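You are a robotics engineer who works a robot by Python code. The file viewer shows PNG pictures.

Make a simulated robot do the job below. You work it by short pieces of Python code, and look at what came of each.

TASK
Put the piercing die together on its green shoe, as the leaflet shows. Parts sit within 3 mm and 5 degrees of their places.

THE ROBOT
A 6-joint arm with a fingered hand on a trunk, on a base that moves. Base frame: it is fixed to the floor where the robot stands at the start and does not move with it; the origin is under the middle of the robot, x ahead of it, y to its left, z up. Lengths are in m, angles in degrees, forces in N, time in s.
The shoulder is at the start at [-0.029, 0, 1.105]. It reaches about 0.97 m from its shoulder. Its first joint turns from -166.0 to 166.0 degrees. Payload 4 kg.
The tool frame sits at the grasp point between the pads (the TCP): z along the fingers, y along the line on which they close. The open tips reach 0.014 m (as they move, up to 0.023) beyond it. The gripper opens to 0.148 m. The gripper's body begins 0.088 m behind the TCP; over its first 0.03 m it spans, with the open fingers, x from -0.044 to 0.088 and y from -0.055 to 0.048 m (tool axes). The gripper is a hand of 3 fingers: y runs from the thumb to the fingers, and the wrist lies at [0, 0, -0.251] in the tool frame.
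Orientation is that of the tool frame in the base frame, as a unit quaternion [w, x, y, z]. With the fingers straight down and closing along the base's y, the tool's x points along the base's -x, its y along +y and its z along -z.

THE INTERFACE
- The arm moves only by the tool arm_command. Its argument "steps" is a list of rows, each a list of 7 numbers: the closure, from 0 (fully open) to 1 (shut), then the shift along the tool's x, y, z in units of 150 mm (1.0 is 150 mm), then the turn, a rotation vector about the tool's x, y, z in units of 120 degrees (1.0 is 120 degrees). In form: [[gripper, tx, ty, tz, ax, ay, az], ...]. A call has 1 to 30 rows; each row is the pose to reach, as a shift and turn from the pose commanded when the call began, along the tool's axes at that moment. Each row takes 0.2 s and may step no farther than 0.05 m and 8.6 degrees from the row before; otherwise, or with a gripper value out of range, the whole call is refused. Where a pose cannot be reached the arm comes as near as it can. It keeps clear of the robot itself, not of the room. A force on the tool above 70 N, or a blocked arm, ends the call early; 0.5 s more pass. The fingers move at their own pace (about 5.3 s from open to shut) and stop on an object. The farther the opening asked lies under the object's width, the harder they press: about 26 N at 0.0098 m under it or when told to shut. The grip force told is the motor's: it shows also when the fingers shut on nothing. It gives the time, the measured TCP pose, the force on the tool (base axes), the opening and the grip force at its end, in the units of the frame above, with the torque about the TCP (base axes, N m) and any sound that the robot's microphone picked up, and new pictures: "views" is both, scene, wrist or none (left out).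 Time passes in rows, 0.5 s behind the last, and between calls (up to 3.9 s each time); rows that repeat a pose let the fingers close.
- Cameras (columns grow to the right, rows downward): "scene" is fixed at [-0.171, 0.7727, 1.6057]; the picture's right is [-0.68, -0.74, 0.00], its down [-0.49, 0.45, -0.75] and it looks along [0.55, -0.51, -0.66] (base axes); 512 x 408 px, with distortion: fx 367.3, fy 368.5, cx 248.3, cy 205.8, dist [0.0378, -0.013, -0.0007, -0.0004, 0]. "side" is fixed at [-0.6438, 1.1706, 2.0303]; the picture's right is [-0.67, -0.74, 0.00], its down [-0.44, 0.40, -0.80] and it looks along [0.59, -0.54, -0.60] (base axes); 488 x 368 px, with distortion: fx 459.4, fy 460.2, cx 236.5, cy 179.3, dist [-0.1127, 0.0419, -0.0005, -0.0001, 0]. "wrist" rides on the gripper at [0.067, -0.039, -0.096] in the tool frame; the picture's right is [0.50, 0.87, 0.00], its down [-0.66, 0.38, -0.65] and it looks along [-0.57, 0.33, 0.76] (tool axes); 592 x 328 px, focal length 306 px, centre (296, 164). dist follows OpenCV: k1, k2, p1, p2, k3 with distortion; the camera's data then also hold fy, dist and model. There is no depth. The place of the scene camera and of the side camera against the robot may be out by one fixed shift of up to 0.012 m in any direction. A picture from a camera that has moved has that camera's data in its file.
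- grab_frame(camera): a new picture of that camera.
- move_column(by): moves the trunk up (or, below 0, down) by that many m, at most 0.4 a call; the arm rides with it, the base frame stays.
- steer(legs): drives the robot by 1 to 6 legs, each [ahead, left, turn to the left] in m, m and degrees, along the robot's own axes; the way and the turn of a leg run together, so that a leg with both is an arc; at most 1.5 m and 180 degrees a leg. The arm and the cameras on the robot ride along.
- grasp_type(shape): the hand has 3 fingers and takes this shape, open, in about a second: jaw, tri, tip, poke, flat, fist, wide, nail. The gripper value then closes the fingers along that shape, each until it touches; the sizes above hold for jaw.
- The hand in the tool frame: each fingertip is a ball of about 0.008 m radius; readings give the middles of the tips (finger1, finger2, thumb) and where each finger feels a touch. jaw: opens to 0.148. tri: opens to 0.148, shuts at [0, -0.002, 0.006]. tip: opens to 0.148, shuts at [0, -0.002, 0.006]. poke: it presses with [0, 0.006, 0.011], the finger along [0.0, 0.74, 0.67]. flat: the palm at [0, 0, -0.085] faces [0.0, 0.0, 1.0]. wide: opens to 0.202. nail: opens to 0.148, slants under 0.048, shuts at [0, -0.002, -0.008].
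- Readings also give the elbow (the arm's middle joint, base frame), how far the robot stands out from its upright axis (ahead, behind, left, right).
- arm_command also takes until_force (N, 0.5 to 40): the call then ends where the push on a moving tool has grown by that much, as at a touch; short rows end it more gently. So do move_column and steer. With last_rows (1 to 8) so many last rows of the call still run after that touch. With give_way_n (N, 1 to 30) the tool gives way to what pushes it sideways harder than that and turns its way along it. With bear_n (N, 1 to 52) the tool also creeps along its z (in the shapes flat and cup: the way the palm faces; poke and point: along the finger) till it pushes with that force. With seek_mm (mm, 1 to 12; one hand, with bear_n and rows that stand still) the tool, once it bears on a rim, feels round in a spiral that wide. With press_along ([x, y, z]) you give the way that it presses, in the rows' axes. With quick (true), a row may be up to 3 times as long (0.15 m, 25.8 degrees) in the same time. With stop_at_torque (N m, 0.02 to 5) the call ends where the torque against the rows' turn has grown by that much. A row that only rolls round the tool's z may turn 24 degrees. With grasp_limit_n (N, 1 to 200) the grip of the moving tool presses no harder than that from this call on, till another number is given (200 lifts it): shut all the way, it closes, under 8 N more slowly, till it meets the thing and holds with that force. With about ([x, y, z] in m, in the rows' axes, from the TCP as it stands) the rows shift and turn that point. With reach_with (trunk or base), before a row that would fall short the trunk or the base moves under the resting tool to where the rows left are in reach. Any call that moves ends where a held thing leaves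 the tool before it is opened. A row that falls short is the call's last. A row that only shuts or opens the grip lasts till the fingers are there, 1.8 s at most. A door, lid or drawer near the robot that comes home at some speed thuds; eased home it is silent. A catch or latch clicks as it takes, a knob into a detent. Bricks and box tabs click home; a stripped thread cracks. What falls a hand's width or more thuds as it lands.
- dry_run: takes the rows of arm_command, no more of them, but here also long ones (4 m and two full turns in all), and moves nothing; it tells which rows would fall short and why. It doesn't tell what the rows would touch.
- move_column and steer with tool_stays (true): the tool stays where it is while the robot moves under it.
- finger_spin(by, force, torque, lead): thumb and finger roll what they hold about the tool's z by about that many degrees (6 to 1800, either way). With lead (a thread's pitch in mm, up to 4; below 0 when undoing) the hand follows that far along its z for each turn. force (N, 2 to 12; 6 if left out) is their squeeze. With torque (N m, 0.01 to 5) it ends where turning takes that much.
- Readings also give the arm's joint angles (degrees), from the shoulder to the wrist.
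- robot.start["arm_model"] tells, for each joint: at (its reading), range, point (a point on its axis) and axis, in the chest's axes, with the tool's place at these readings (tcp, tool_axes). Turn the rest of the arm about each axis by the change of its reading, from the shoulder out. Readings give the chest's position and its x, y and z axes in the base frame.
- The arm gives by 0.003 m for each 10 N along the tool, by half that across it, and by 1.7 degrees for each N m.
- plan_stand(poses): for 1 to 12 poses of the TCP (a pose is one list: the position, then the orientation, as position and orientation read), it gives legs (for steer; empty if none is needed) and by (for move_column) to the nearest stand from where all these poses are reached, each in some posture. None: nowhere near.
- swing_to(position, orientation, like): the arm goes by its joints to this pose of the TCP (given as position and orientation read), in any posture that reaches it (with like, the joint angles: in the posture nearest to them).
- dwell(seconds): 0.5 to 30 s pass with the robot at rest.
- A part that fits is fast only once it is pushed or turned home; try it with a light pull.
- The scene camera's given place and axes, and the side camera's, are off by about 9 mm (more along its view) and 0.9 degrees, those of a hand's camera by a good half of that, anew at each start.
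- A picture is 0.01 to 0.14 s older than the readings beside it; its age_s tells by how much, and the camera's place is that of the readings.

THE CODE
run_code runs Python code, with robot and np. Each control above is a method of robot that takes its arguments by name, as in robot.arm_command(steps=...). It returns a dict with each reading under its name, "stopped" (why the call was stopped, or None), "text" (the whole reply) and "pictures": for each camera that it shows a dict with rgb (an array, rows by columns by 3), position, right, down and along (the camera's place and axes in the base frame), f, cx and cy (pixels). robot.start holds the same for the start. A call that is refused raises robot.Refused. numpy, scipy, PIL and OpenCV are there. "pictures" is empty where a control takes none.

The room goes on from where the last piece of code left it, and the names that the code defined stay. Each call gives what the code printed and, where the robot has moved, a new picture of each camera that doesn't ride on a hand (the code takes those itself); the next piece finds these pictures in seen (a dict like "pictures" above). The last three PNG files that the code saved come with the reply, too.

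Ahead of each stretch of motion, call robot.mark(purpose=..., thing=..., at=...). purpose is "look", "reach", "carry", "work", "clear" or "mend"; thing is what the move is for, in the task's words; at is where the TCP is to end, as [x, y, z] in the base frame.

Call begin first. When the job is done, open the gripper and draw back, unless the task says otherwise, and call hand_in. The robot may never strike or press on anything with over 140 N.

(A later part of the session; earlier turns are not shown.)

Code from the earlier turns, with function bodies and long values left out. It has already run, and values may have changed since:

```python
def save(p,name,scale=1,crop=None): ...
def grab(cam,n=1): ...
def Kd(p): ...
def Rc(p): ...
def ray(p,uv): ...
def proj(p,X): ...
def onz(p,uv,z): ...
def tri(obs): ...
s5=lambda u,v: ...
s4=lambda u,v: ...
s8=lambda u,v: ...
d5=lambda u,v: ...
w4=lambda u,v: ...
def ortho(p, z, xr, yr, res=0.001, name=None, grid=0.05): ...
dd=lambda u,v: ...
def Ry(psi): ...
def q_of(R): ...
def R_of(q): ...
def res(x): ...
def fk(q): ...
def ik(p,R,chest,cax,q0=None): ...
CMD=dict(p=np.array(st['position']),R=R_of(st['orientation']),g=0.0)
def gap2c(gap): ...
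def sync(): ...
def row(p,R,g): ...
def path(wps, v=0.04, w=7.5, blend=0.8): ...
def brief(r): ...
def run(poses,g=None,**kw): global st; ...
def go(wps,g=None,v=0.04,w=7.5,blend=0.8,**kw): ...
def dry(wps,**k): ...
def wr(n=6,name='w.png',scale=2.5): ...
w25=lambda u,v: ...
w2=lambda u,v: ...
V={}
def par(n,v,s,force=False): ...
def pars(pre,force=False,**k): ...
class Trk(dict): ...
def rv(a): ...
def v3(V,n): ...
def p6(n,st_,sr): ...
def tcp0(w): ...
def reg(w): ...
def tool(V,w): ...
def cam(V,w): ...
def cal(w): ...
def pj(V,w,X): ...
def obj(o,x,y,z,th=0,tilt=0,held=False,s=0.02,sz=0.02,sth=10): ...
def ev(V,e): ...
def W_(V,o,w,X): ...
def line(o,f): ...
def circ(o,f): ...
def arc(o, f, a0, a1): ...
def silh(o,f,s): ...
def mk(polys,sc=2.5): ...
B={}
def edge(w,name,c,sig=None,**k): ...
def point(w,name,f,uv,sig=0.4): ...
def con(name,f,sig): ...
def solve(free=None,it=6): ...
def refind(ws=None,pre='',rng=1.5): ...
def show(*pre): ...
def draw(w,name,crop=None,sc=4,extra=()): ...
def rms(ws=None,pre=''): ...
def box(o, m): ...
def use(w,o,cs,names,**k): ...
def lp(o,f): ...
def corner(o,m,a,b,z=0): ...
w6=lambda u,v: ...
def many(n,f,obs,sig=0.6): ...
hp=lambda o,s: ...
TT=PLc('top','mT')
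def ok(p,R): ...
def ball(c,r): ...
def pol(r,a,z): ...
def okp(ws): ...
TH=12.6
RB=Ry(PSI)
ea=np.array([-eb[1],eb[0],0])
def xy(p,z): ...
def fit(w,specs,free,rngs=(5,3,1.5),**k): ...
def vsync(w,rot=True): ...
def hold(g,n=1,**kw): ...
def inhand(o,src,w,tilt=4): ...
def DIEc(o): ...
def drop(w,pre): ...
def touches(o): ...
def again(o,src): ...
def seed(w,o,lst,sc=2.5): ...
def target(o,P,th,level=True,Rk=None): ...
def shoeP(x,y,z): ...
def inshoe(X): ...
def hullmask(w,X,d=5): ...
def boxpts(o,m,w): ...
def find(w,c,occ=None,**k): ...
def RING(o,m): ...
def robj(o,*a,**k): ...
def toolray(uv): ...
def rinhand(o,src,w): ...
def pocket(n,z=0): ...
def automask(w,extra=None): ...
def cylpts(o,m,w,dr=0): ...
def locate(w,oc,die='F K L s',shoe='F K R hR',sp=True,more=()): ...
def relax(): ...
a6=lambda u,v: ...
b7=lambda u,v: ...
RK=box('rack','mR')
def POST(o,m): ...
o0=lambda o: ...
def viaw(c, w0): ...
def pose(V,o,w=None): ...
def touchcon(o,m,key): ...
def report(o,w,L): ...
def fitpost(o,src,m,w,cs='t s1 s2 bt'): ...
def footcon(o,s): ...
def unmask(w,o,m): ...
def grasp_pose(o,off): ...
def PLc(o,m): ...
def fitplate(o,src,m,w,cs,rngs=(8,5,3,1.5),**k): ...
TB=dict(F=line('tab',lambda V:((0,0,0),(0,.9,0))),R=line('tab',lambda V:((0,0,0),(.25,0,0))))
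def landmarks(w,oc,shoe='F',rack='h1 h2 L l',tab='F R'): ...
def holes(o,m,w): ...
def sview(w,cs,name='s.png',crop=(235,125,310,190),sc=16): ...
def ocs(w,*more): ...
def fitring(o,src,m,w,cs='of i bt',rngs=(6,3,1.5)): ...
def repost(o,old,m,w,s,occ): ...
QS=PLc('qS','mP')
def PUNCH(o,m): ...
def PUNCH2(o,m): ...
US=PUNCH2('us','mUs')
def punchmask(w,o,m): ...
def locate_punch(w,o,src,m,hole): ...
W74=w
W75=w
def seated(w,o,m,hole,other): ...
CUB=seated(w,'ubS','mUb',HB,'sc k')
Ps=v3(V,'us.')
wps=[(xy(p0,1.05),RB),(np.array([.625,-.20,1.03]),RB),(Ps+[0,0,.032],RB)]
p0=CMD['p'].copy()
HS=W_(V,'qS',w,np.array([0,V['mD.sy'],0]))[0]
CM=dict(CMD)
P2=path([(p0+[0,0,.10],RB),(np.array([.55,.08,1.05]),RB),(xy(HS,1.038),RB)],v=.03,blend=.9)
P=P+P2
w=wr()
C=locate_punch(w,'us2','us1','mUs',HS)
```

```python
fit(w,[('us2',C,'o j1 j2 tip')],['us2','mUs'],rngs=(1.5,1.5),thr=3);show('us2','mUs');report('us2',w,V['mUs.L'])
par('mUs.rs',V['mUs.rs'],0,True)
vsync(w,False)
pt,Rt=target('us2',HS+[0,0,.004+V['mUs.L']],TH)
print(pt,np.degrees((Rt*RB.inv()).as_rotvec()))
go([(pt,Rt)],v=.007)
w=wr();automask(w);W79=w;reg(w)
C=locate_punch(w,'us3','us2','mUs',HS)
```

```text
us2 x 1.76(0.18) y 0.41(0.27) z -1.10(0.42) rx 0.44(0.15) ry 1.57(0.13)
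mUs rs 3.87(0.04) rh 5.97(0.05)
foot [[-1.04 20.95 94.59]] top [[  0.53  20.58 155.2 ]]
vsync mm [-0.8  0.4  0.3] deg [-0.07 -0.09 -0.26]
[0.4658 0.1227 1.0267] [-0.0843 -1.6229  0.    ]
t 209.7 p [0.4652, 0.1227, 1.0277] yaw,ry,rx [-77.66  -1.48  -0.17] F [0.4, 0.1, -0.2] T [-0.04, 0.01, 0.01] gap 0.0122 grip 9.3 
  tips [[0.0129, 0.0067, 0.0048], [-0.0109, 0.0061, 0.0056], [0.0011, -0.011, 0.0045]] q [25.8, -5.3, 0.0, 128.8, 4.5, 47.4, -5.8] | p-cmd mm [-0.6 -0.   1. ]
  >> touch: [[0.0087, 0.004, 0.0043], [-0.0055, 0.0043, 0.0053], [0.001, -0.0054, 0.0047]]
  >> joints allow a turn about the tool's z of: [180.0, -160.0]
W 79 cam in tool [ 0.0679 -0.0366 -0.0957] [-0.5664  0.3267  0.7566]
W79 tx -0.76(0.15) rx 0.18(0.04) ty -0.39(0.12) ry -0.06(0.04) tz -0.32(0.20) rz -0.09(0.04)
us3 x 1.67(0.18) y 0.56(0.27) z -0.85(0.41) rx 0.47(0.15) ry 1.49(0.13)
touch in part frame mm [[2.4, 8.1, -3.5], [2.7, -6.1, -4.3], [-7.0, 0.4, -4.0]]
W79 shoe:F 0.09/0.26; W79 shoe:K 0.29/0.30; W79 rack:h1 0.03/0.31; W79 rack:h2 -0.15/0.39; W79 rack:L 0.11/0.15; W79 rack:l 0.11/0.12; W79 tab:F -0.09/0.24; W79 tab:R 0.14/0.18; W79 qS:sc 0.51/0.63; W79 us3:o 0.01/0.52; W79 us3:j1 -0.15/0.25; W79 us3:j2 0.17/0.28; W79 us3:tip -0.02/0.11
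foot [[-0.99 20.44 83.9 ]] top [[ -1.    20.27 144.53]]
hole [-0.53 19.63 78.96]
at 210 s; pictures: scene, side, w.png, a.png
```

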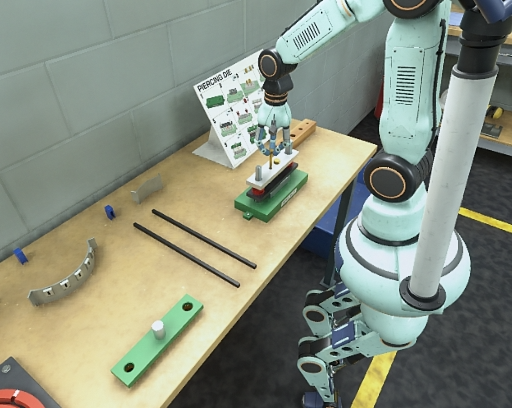

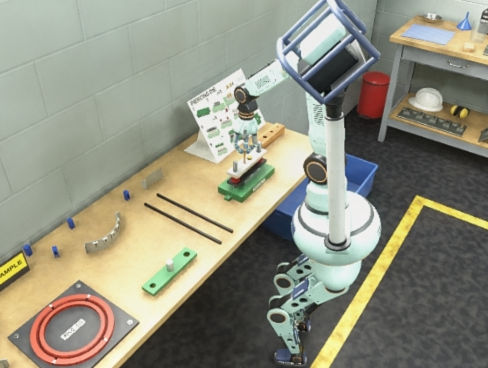

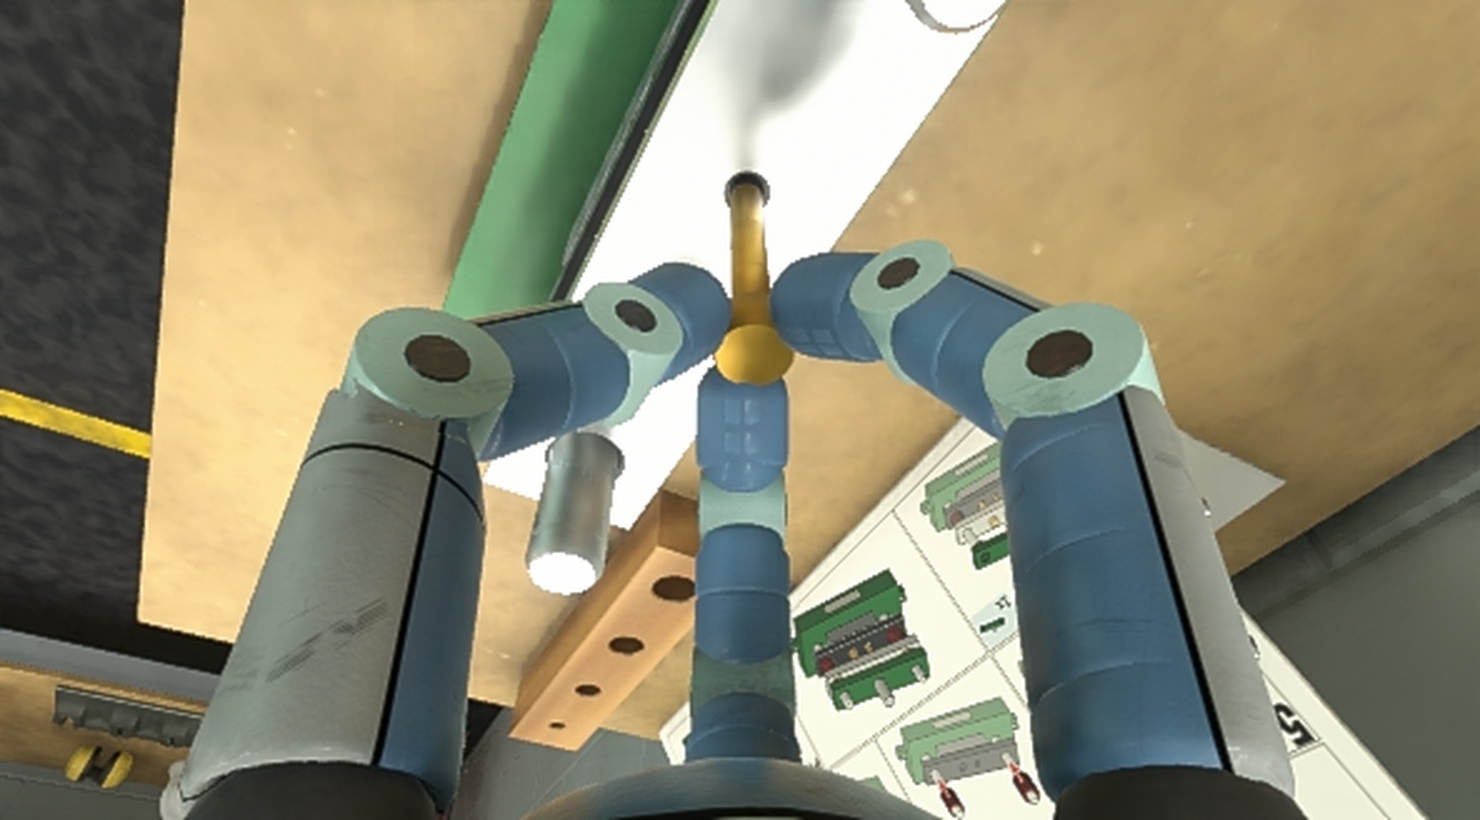

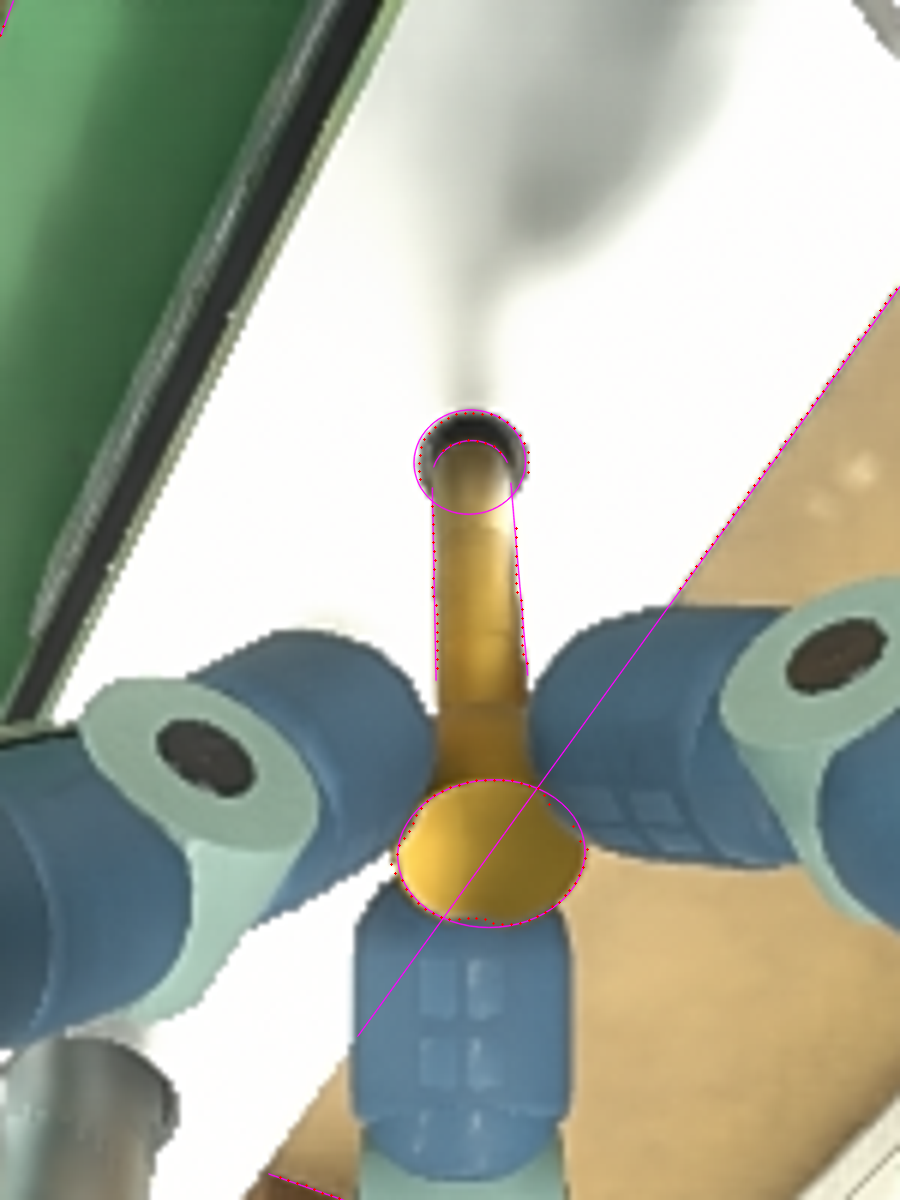

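```python
vsync(w,False)
foot=W_(V,'us3',w,np.array([0,0,-V['mUs.L']]))[0];top=W_(V,'us3',w,np.zeros(3))[0]
p1=CMD['p']+HS-foot+[0,0,.000];p2=xy(CMD['p']+HS-top,HS[2]+.0158)
go([(p1,None),(p2,None)],v=.005,until_force=5)
w=wr();automask(w);W80=w;reg(w)
pm=punchmask(w,'us3','mUs')
oc=ocs(w,hullmask(w,np.vstack([QS[k](V,w,np.linspace(0,1,5))+[0,0,dz] for k in 'FK' for dz in (0,-.06)]),5))
landmarks(w,oc|pm,shoe='F');fit(w,[('qS',QS,'K')],[],rngs=(3,1.5),occ=pm);show(w['id']);report('us3',w,.06)
```

```text
vsync mm [-0.5  0.4  0.7] deg [ 0.11  0.1  -0.35]
t 213.1 p [0.465, 0.123, 0.9767] yaw,ry,rx [-77.66  -1.48  -0.17] F [-0.6, 0.7, 1.3] T [0.01, 0.03, 0.0] gap 0.0113 grip 8.8 
  tips [[0.0113, 0.0083, 0.0046], [-0.0118, 0.0075, 0.0047], [-0.0006, -0.0114, 0.0055]] q [25.2, 0.3, 0.0, 132.4, 5.2, 38.2, -6.2] | p-cmd mm [-0.9  0.4 -0.1]
  >> touch: [[0.0082, 0.0046, 0.0058], [-0.006, 0.0048, 0.0045], [0.0013, -0.0059, 0.0071]]
  >> joints allow a turn about the tool's z of: [180.0, -160.0]
  >> stopped in row 13: the force on the tool changed by as much as was asked; the commanded pose now lies on the row's line, as far along as the tool got
  stopped: stopped in row 13: the force on the tool changed by as much as was asked; the commanded pose now lies on the row's line, as far along as the tool got
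W 80 cam in tool [ 0.0671 -0.0372 -0.0949] [-0.5672  0.3264  0.7563]
W80 tx 0.26(0.17) rx -0.13(0.05) ty -0.71(0.38) ry 0.07(0.05) tz -0.28(0.18) rz 0.04(0.04)
foot [[-0.7  19.5  33.18]] top [[-0.51 19.63 93.18]]
at 213 s; pictures: scene, side, w.png
```

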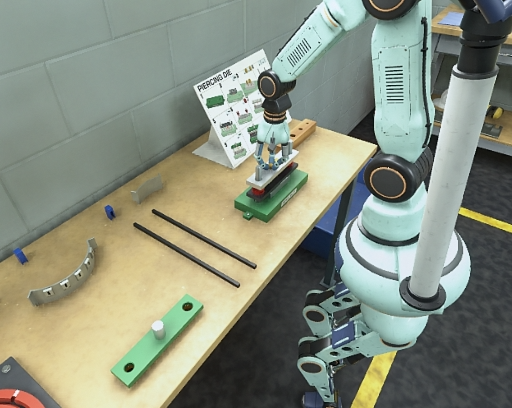

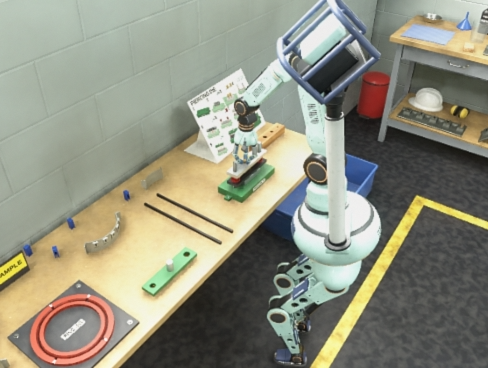

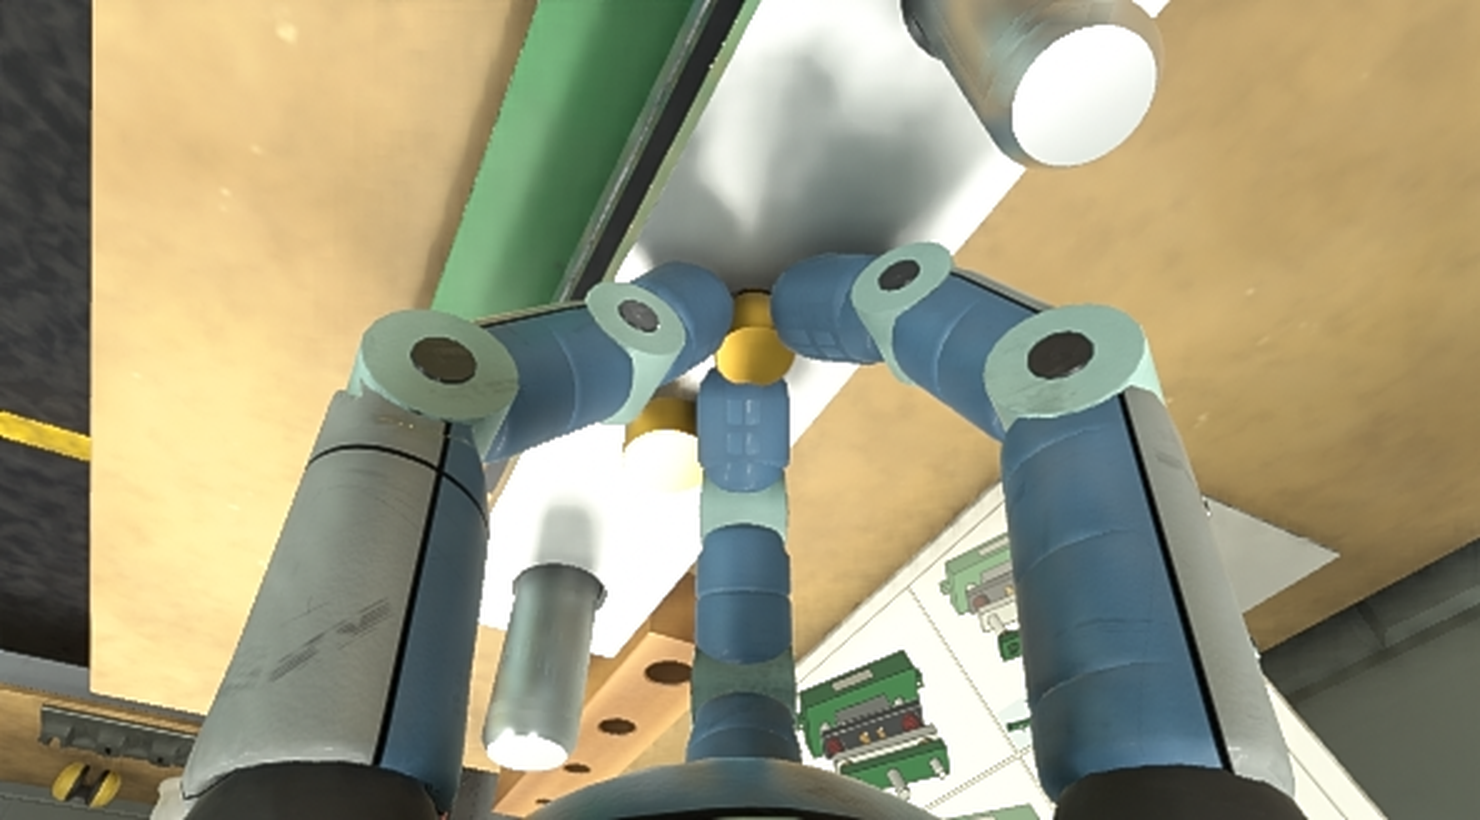

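```python
robot.mark(purpose='clear',thing='small punch',at=xy(CMD['p'],1.05).tolist())
hold(gap2c(.022))
w=wr();automask(w);W81=w;reg(w)
CUS=seated(w,'usS','mUs',HS,'K')
S=sview(w,[CUS['o'],CUB['o']],crop=(245,130,305,200),sc=14)
```

```text
t 214.2 p [0.4652, 0.123, 0.9767] yaw,ry,rx [-77.66  -1.48  -0.17] F [0.4, 0.8, 0.0] T [0.02, 0.0, 0.0] gap 0.0201 grip 0.0 
  tips [[0.0151, 0.0088, 0.0051], [-0.0147, 0.009, 0.0054], [-0.0005, -0.0163, 0.0046]] q [25.2, 0.3, 0.0, 132.4, 5.2, 38.2, -6.3] | p-cmd mm [0.2 0.  0. ]
  >> mean force: [0.18, -0.03, 0.22]
  >> joints allow a turn about the tool's z of: [180.0, -160.0]
W 81 cam in tool [ 0.067  -0.0373 -0.0949] [-0.5672  0.327   0.756 ]
W81 tx 0.34(0.17) rx -0.11(0.05) ty -0.84(0.38) ry 0.03(0.05) tz -0.37(0.18) rz 0.04(0.04)
head top [-0.42 19.5  89.62] hole [-0.53 19.63 78.96]
W81 usS:o 0.12/0.49
at 214 s; pictures: scene, side, w.png, a.png, s.png
```

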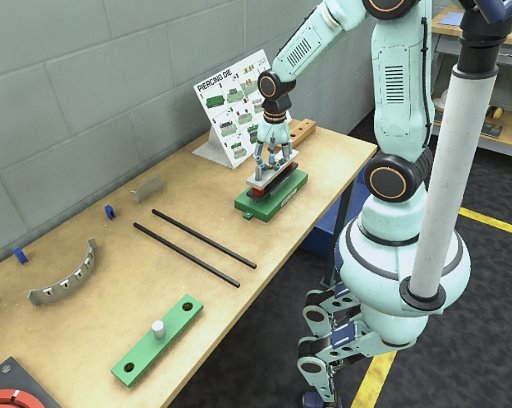

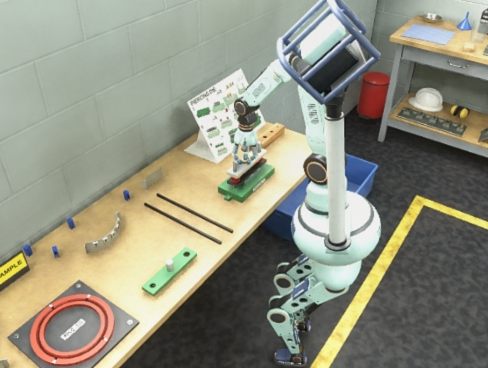

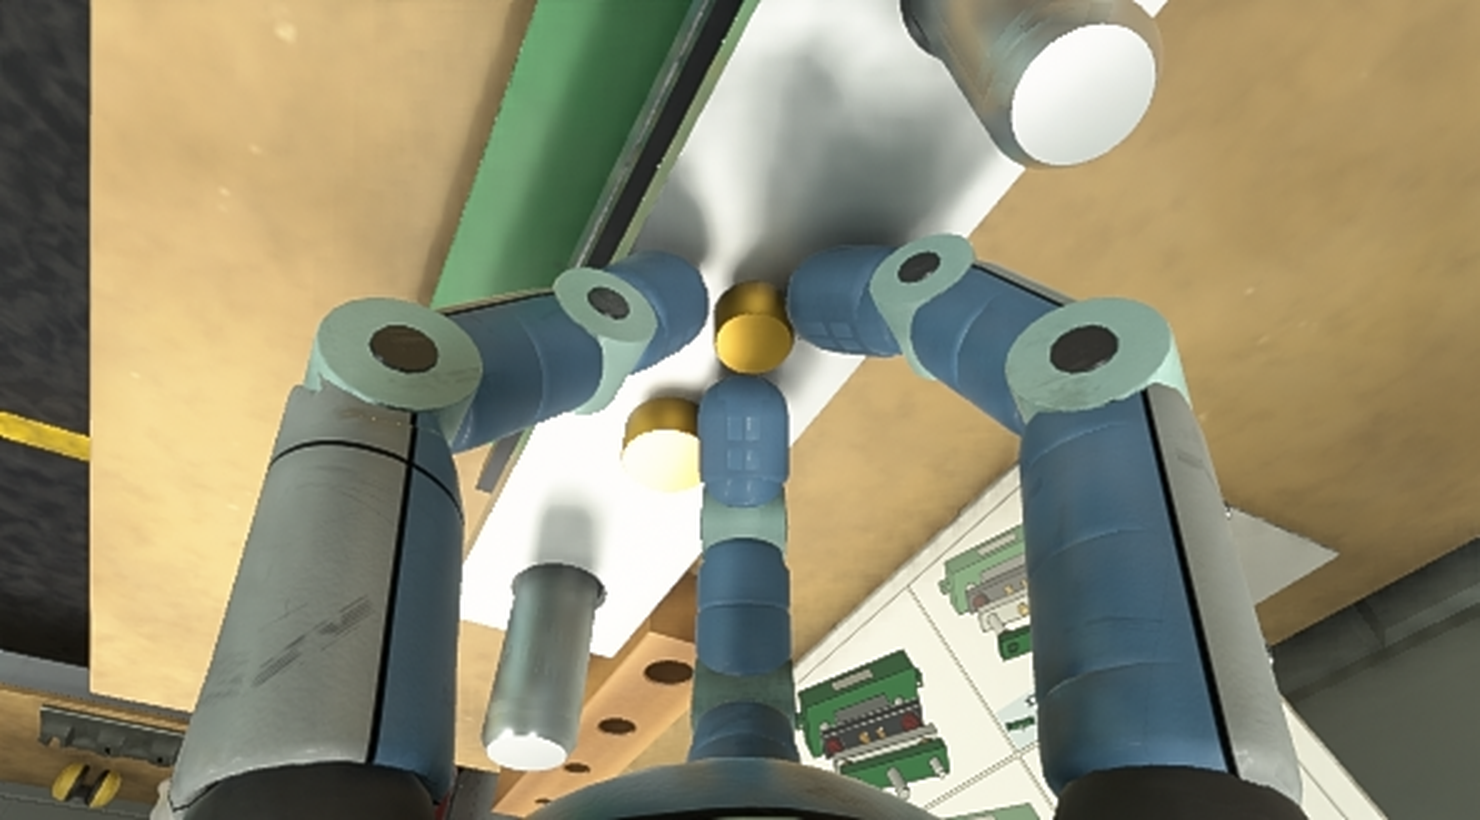

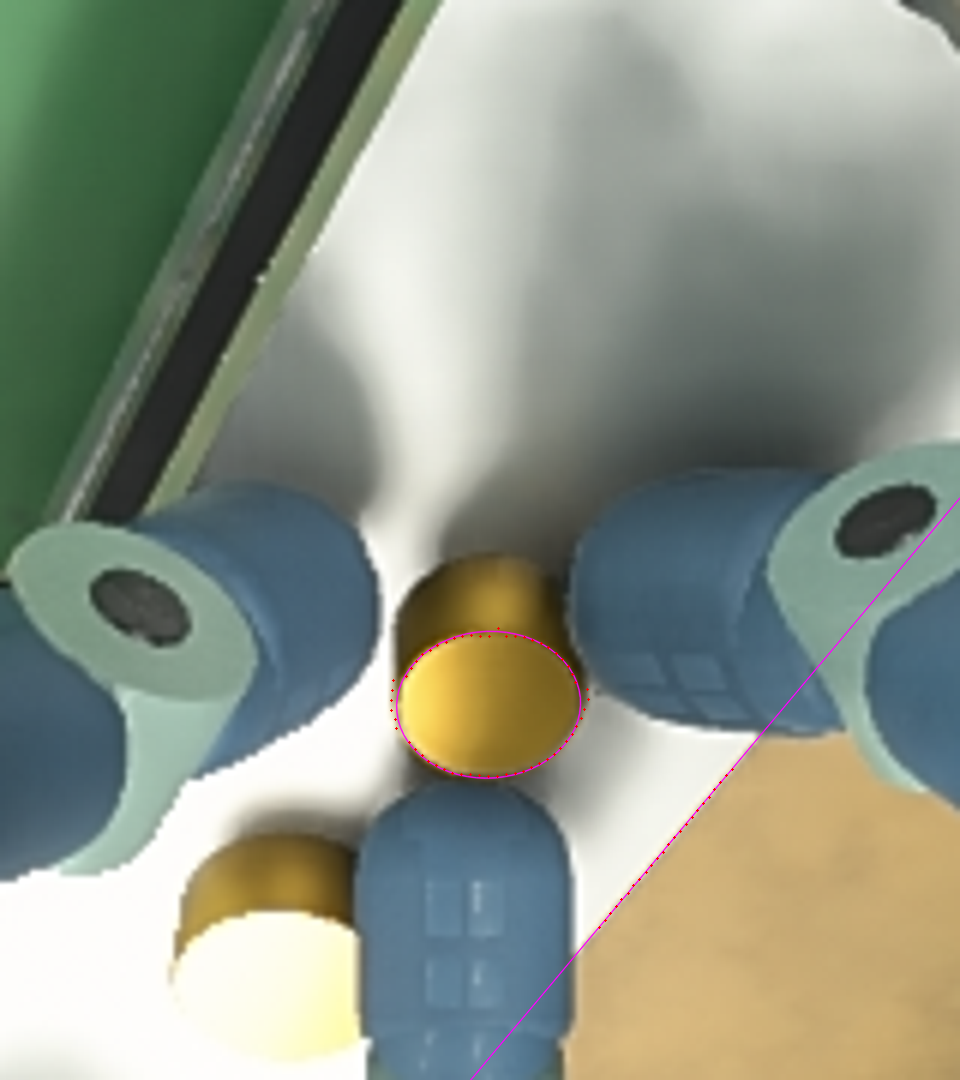

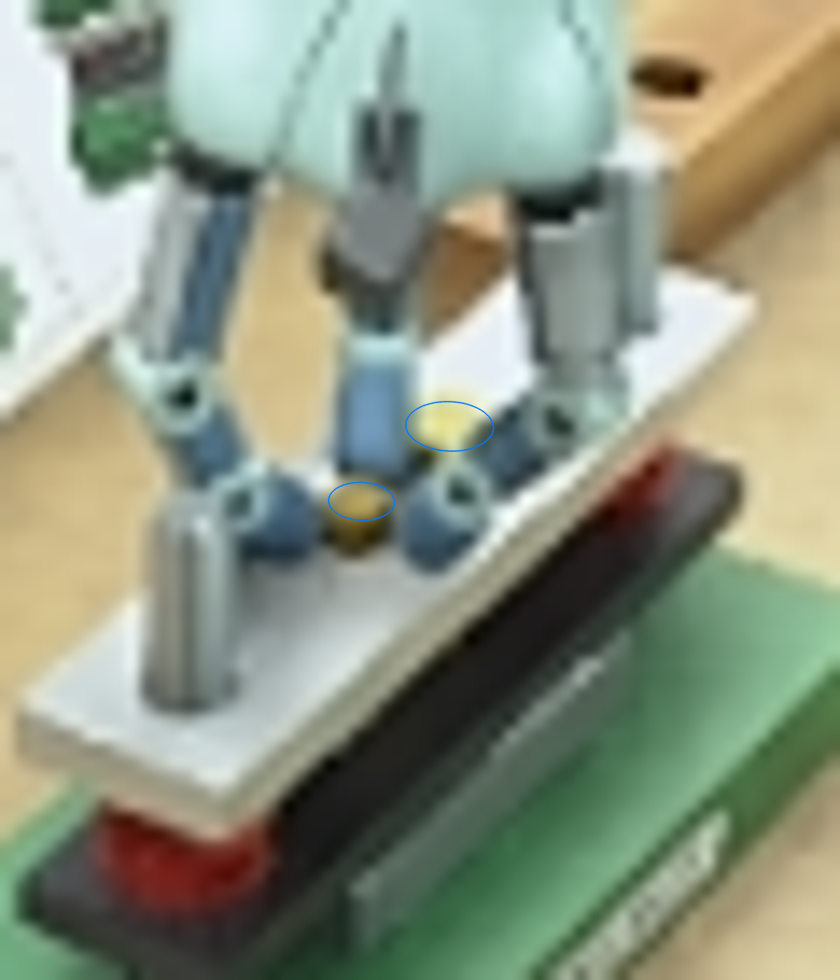

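```python
vsync(w,False)
p0=CMD['p'].copy();PT=v3(V,'top.')
wps=[(xy(p0,1.058),RB),(np.array([.31,.545,1.03]),RB),(xy(PT,.955),RB)]
print(okp(wps+[(xy(PT,.895),RB),(xy(PT,1.0),RB),(np.array([.38,.38,1.08]),RB),(shoeP(0,0,.19),RB)]))
P=path(wps,v=.038,blend=.7);print(np.round([p for p,R in P][:6],3),len(P));print(okp(P))
g0=CMD['g'];g1=gap2c(.043)
gs=[g0 if i<1 else g1 for i in range(len(P))]
print(TT.keys())
```

```text
vsync mm [ 1.2 -0.5 -0.7] deg [-0.12  0.01  0.02]
every row is in reach
[[0.466 0.123 0.988]
 [0.466 0.123 1.016]
 [0.464 0.129 1.045]
 [0.455 0.152 1.055]
 [0.443 0.185 1.054]
 [0.431 0.219 1.052]] 20
every row is in reach
dict_keys(['F', 'f', 'K', 'k', 'L', 'l', 'R', 'r', 'hR', 'hL', 'b', 's'])
at 214 s; pictures: scene, side
```

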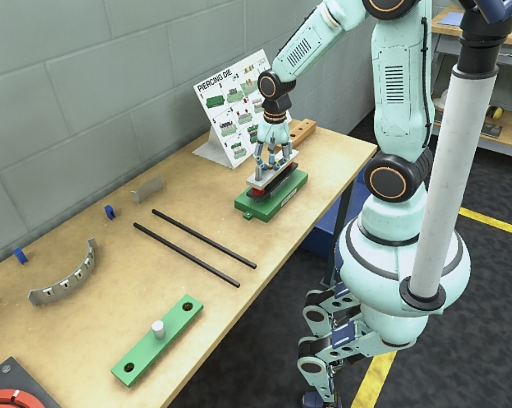

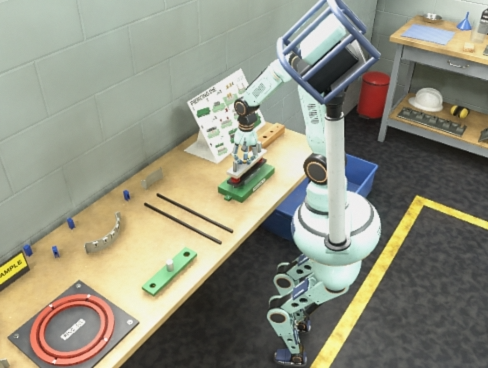

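```python
robot.mark(purpose='reach',thing='top plate',at=xy(PT,.896).tolist())
gs=[g0 if i<2 else g1 for i in range(len(P))]
run(P,gs)
w=wr();automask(w);W82=w;reg(w)
par('mT.sr',.0125,.001,True);par('mT.sh',.035,.004,True);par('mT.cR',.013,.001,True);par('mT.cL',.011,.001,True)
def TOPc(o):
    d=box(o,'mT')
    d['hR']=circ(o,lambda V:(0,-V['mS.p'],-.001,V['mT.hR']));d['hL']=circ(o,lambda V:(0,V['mS.p'],-.001,V['mT.hL']))
    d['cR']=circ(o,lambda V:(0,-V['mS.p'],0,V['mT.cR']));d['cL']=circ(o,lambda V:(0,V['mS.p'],0,V['mT.cL']))
    d['t']=circ(o,lambda V:(0,0,V['mT.sh'],V['mT.sr']));d['sb']=arc(o,lambda V:(0,0,0,V['mT.sr']),-70,70)
    return d
TC=TOPc('top')
draw(w,'a.png',None,2.5,[TC[k] for k in 'F K R f hR hL t sb'.split()])
```

```text
t 218.6 p [0.2723, 0.6394, 0.9551] yaw,ry,rx [-77.41  -0.14   0.18] F [0.5, 0.5, 0.3] T [-0.03, 0.03, -0.01] gap 0.0424 grip 0.1 
  tips [[0.0241, 0.015, 0.0062], [-0.0247, 0.0153, 0.0058], [-0.0005, -0.0298, 0.0063]] q [-42.3, 36.7, 0.0, 77.8, -6.9, 59.1, 67.8] | p-cmd mm [-2.6 -0.7  0.1]
  >> joints allow a turn about the tool's z of: [100.0, -240.0]
W 82 cam in tool [ 0.0672 -0.0376 -0.0962] [-0.5651  0.3281  0.757 ]
at 219 s; pictures: scene, side, w.png, a.png
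```

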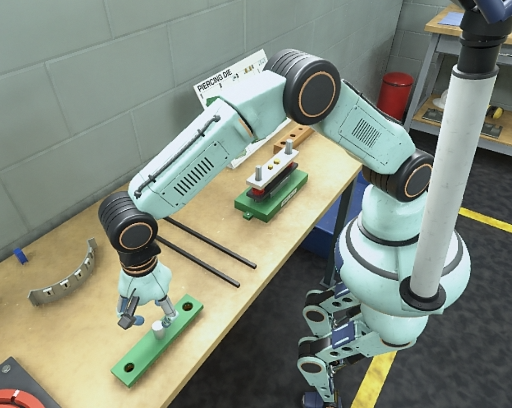

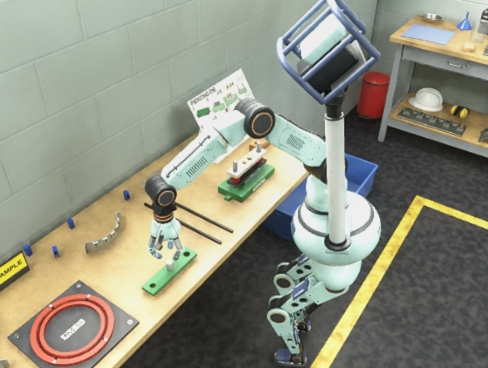

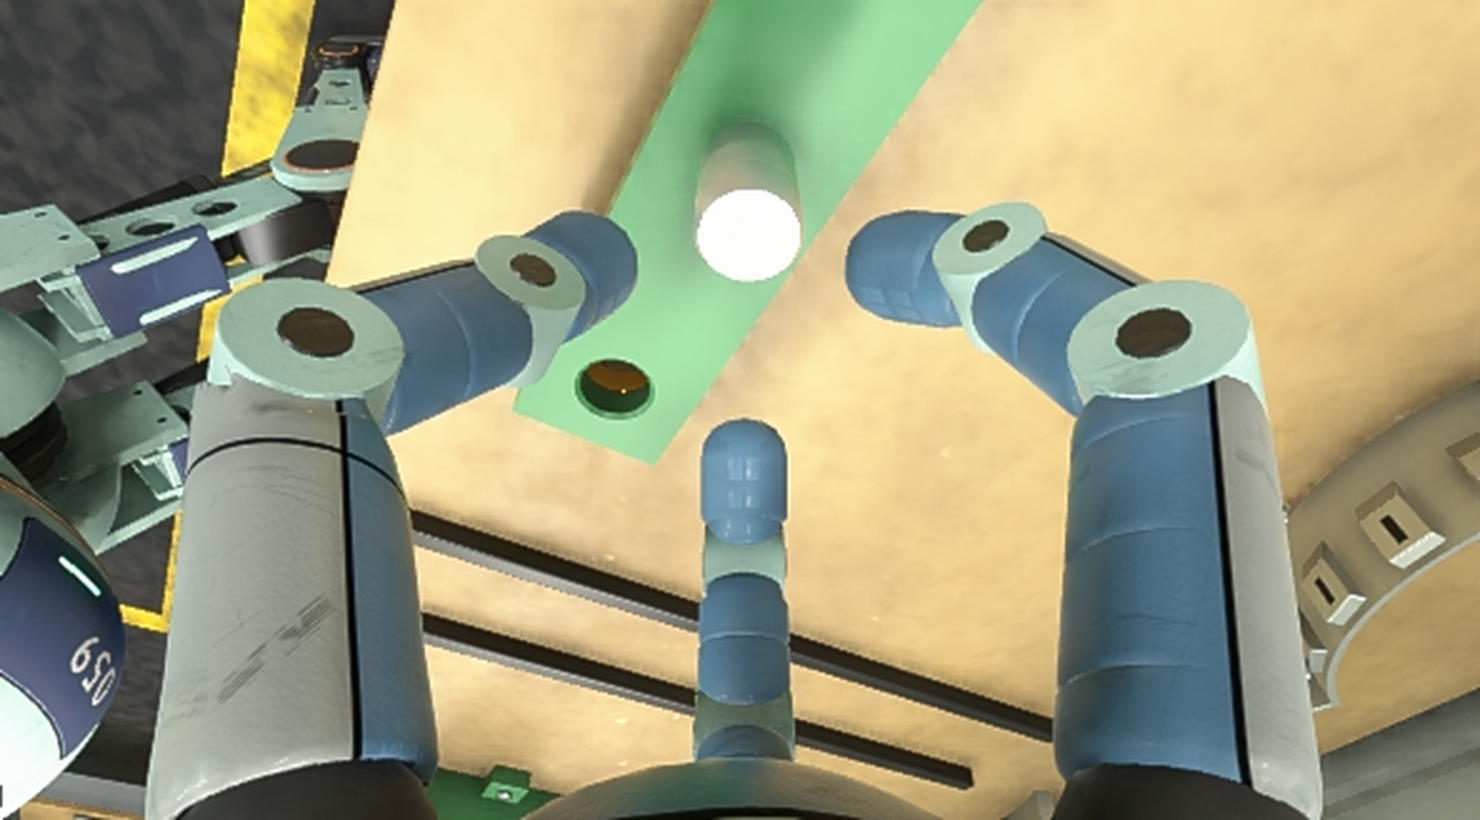

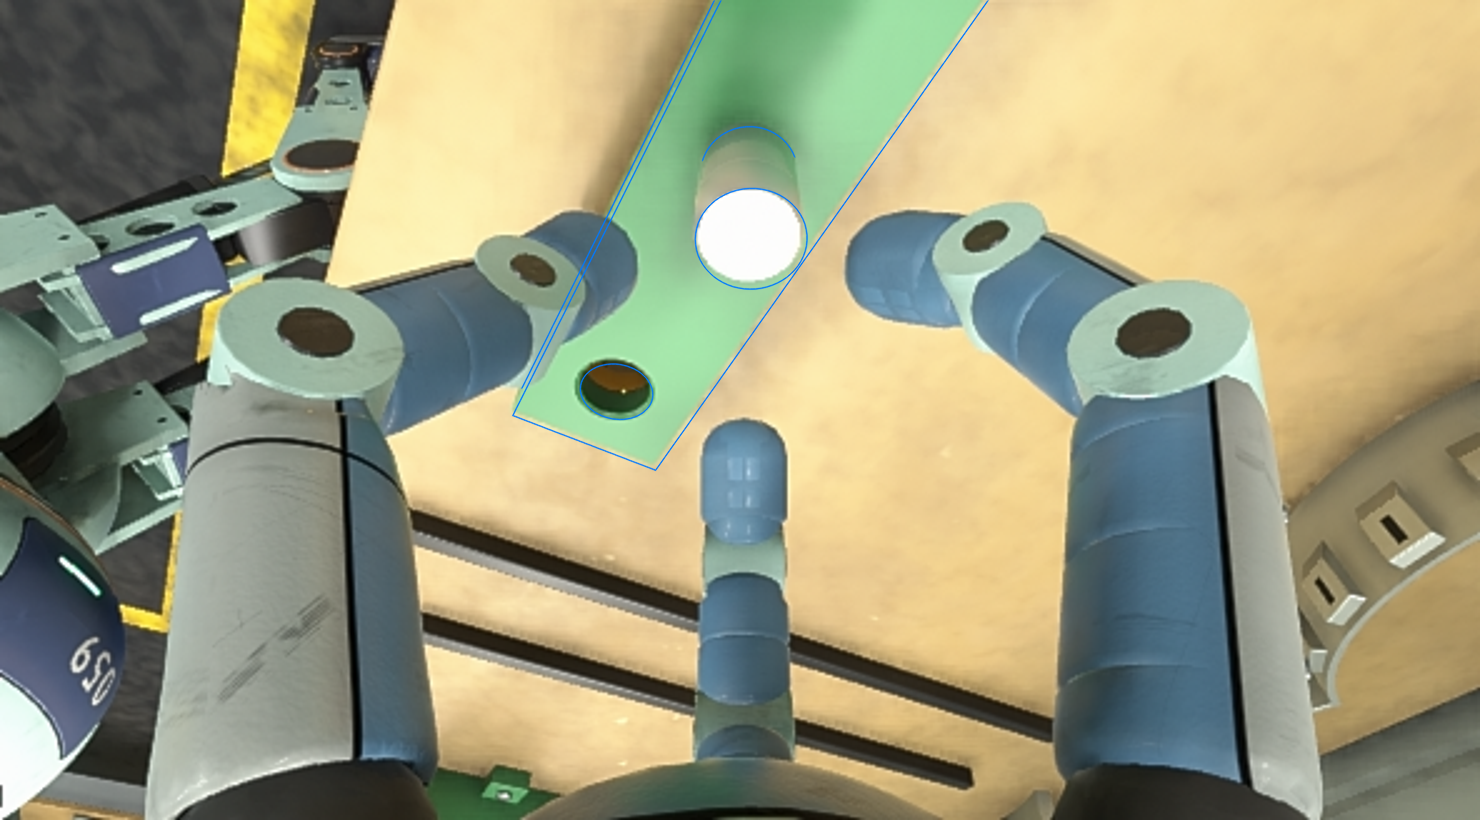

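```python
print([(b['w']['id'],b['name']) for b in B.values() if b['name'].startswith('top:')])
fit(w,[('top',TC,'F K R cR'),('tab',TB,'F')],['top','mT'],rngs=(4,2))
fit(w,[('top',TC,'F K R cR t'),('tab',TB,'F')],['top','mT'],rngs=(3,1.5))
show('top','mT',w['id']);rms([w]);print(tool(V,w)[0]-v3(V,'top.'))
draw(w,'a.png',(190,0,400,200),5)
S=sview(w,[CUS['o'],CUB['o']],crop=(230,130,315,225),sc=11)
```

```text
[('S', 'top:F'), ('S', 'top:K'), ('S', 'top:R'), ('S', 'top:L'), ('S', 'top:hR'), ('S', 'top:hL'), ('W17', 'top:F'), ('W17', 'top:K'), ('W17', 'top:k'), ('W18', 'top:K'), ('W18', 'top:k'), ('W23', 'top:K'), ('W23', 'top:k'), ('W23', 'top:R')]
top x 274.97(0.06) y 640.02(0.10) z 875.21(0.11) th 12.71(0.03)
mT w 51.91(0.06) l 219.56(0.18) h 14.10(0.14) hR 11.60(0.27) hL 9.46(0.22) b 6.50(0.00) s 4.50(0.00) sr 11.45(0.07) sh 35.60(0.30) cR 12.59(0.11) cL 11.00(0.00)
W82 tx 0.76(0.19) rx -0.07(0.07) ty -0.35(0.22) ry -0.03(0.08) tz 0.73(0.27) rz 0.05(0.06)
W82 top:F 0.07/0.36; W82 top:K -0.05/0.11; W82 top:R 0.18/0.19; W82 top:cR -0.04/0.43; W82 top:t 0.01/0.17
[-0.0014 -0.0005  0.0808]
at 219 s; pictures: a.png, s.png
```

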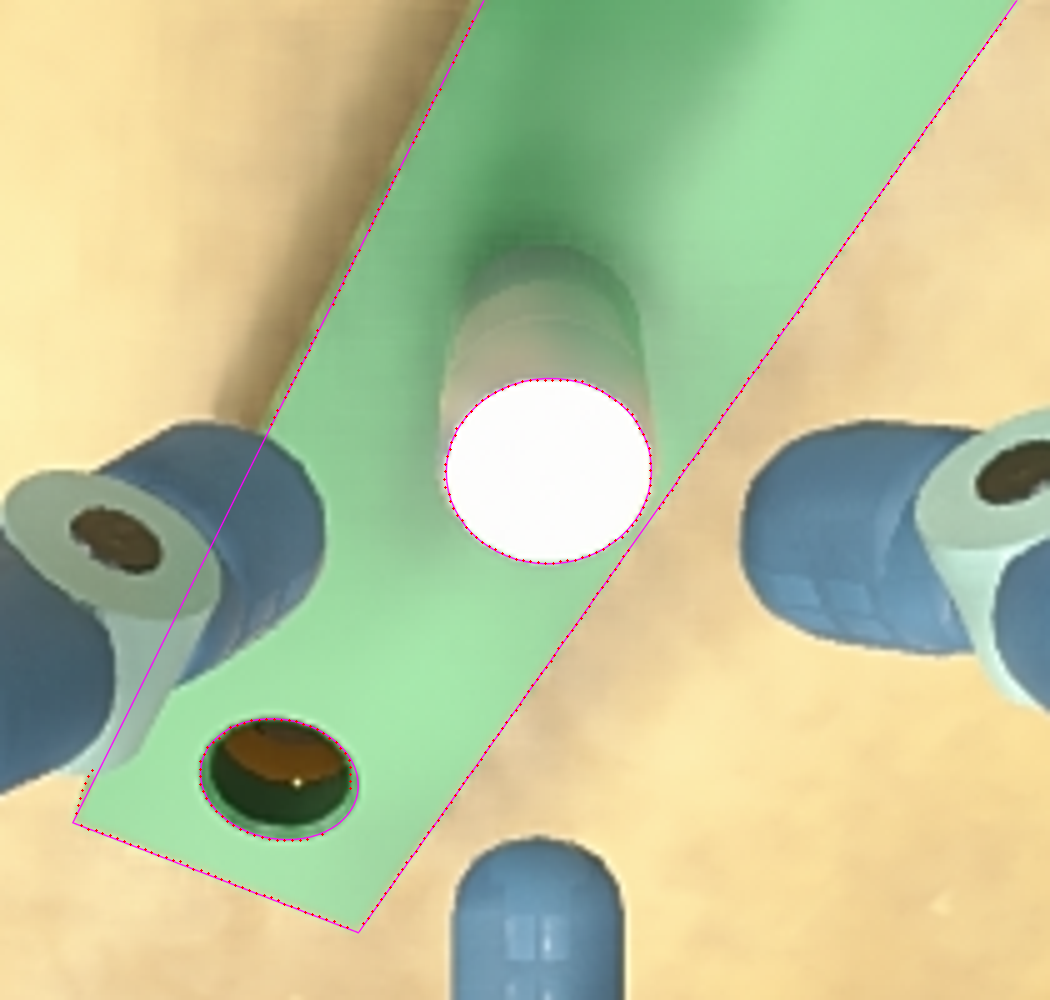

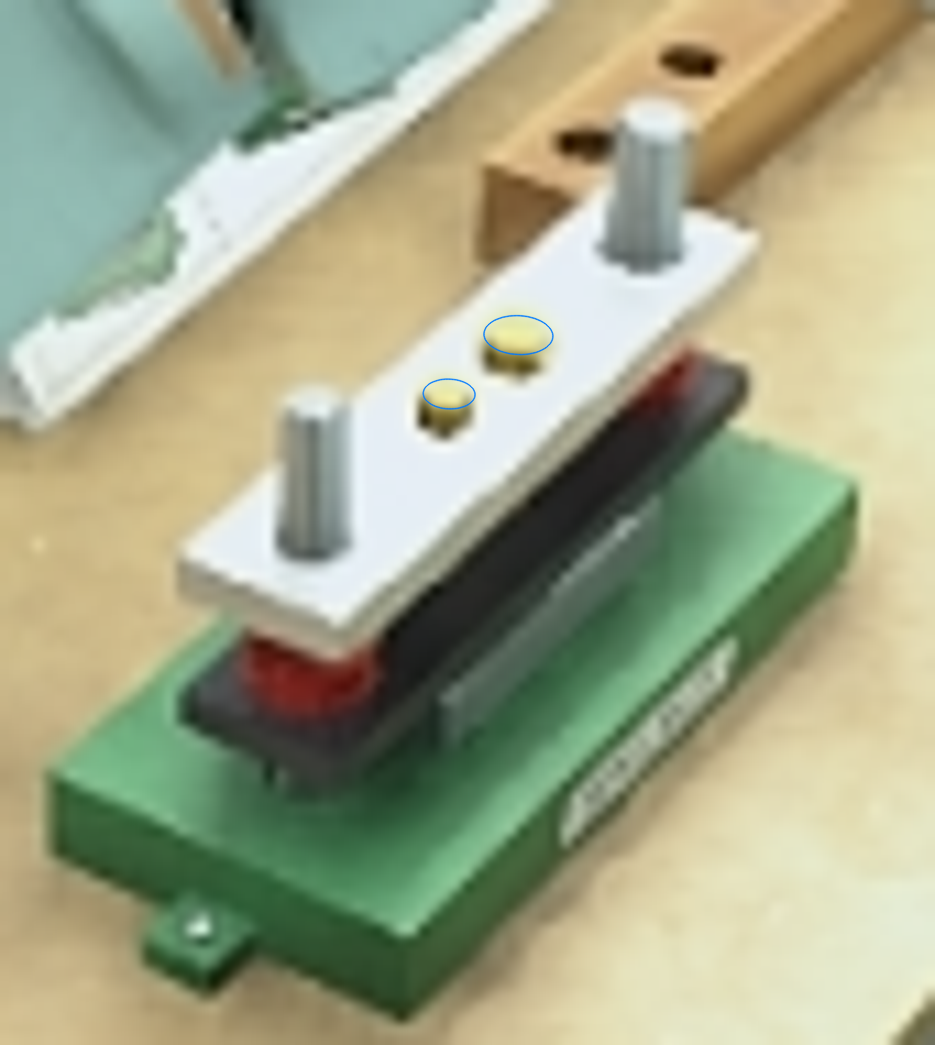

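```python
vsync(w,False)
PT=v3(V,'top.')
go([(PT+[0,0,.055]-.0004*ea,RB),(PT+[0,0,.020]-.0004*ea,RB)],v=.014,blend=.6)
hold(1.0,grasp_limit_n=200)
w=wr();automask(w);W83=w;reg(w)
fit(w,[('tab',TB,'F')],[],rngs=(4,2))
inhand('t1','top',w);T1=TOPc('t1')
fit(w,[('t1',T1,'F K R cR t')],['t1'],rngs=(8,4,2,1.5),thr=3);show('t1');touches('t1');rms([w]);print(pose(V,'t1',w)[0]-PT)
draw(w,'a.png',None,2.5)
```

```text
vsync mm [-1.4 -0.6  1. ] deg [ 0.15 -0.17  0.1 ]
t 220.1 p [0.2754, 0.6393, 0.8951] yaw,ry,rx [-77.41  -0.14   0.18] F [-0.7, -0.4, 0.0] T [0.0, 0.01, 0.0] gap 0.0424 grip 0.0 
  tips [[0.0241, 0.015, 0.0062], [-0.0247, 0.0153, 0.0058], [-0.0005, -0.0298, 0.0063]] q [-41.5, 41.6, 0.0, 79.5, -7.3, 52.5, 67.9] | p-cmd mm [ 0.3 -0.3 -0.1]
  >> joints allow a turn about the tool's z of: [100.0, -240.0]
t 221.6 p [0.2737, 0.6396, 0.8955] yaw,ry,rx [-77.41  -0.13   0.34] F [-1.7, 0.4, 0.3] T [0.02, 0.02, 0.02] gap 0.0199 grip 17.9 
  tips [[0.015, 0.0087, 0.0052], [-0.0143, 0.0085, 0.006], [0.0004, -0.0168, 0.0057]] q [-41.5, 41.5, 0.0, 79.6, -7.3, 52.4, 67.9] | p-cmd mm [-1.4 -0.   0.3]
  >> mean force: [-0.48, -0.32, 0.12]
  >> touch: [[0.0104, 0.0058, 0.0047], [-0.0105, 0.0071, 0.0061], [0.0001, -0.0133, 0.0065]]
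  >> joints allow a turn about the tool's z of: [100.0, -240.0]
W 83 cam in tool [ 0.0668 -0.0364 -0.0955] [-0.5695  0.3275  0.754 ]
t1 x -0.62(0.06) y -0.47(0.15) z -20.51(0.16) th -0.00(0.05) rx -0.20(0.05) ry 0.09(0.11)
touch in part frame mm [[6.4, 10.8, 15.9], [7.7, -10.1, 14.4], [-12.7, 0.5, 14.0]]
W83 t1:F -0.01/0.14; W83 t1:K -0.00/0.27; W83 t1:R 0.00/0.14; W83 t1:cR -0.25/0.30; W83 t1:t 0.13/0.41
[-0.0005 -0.0008 -0.0002]
at 222 s; pictures: scene, side, w.png, a.png
```

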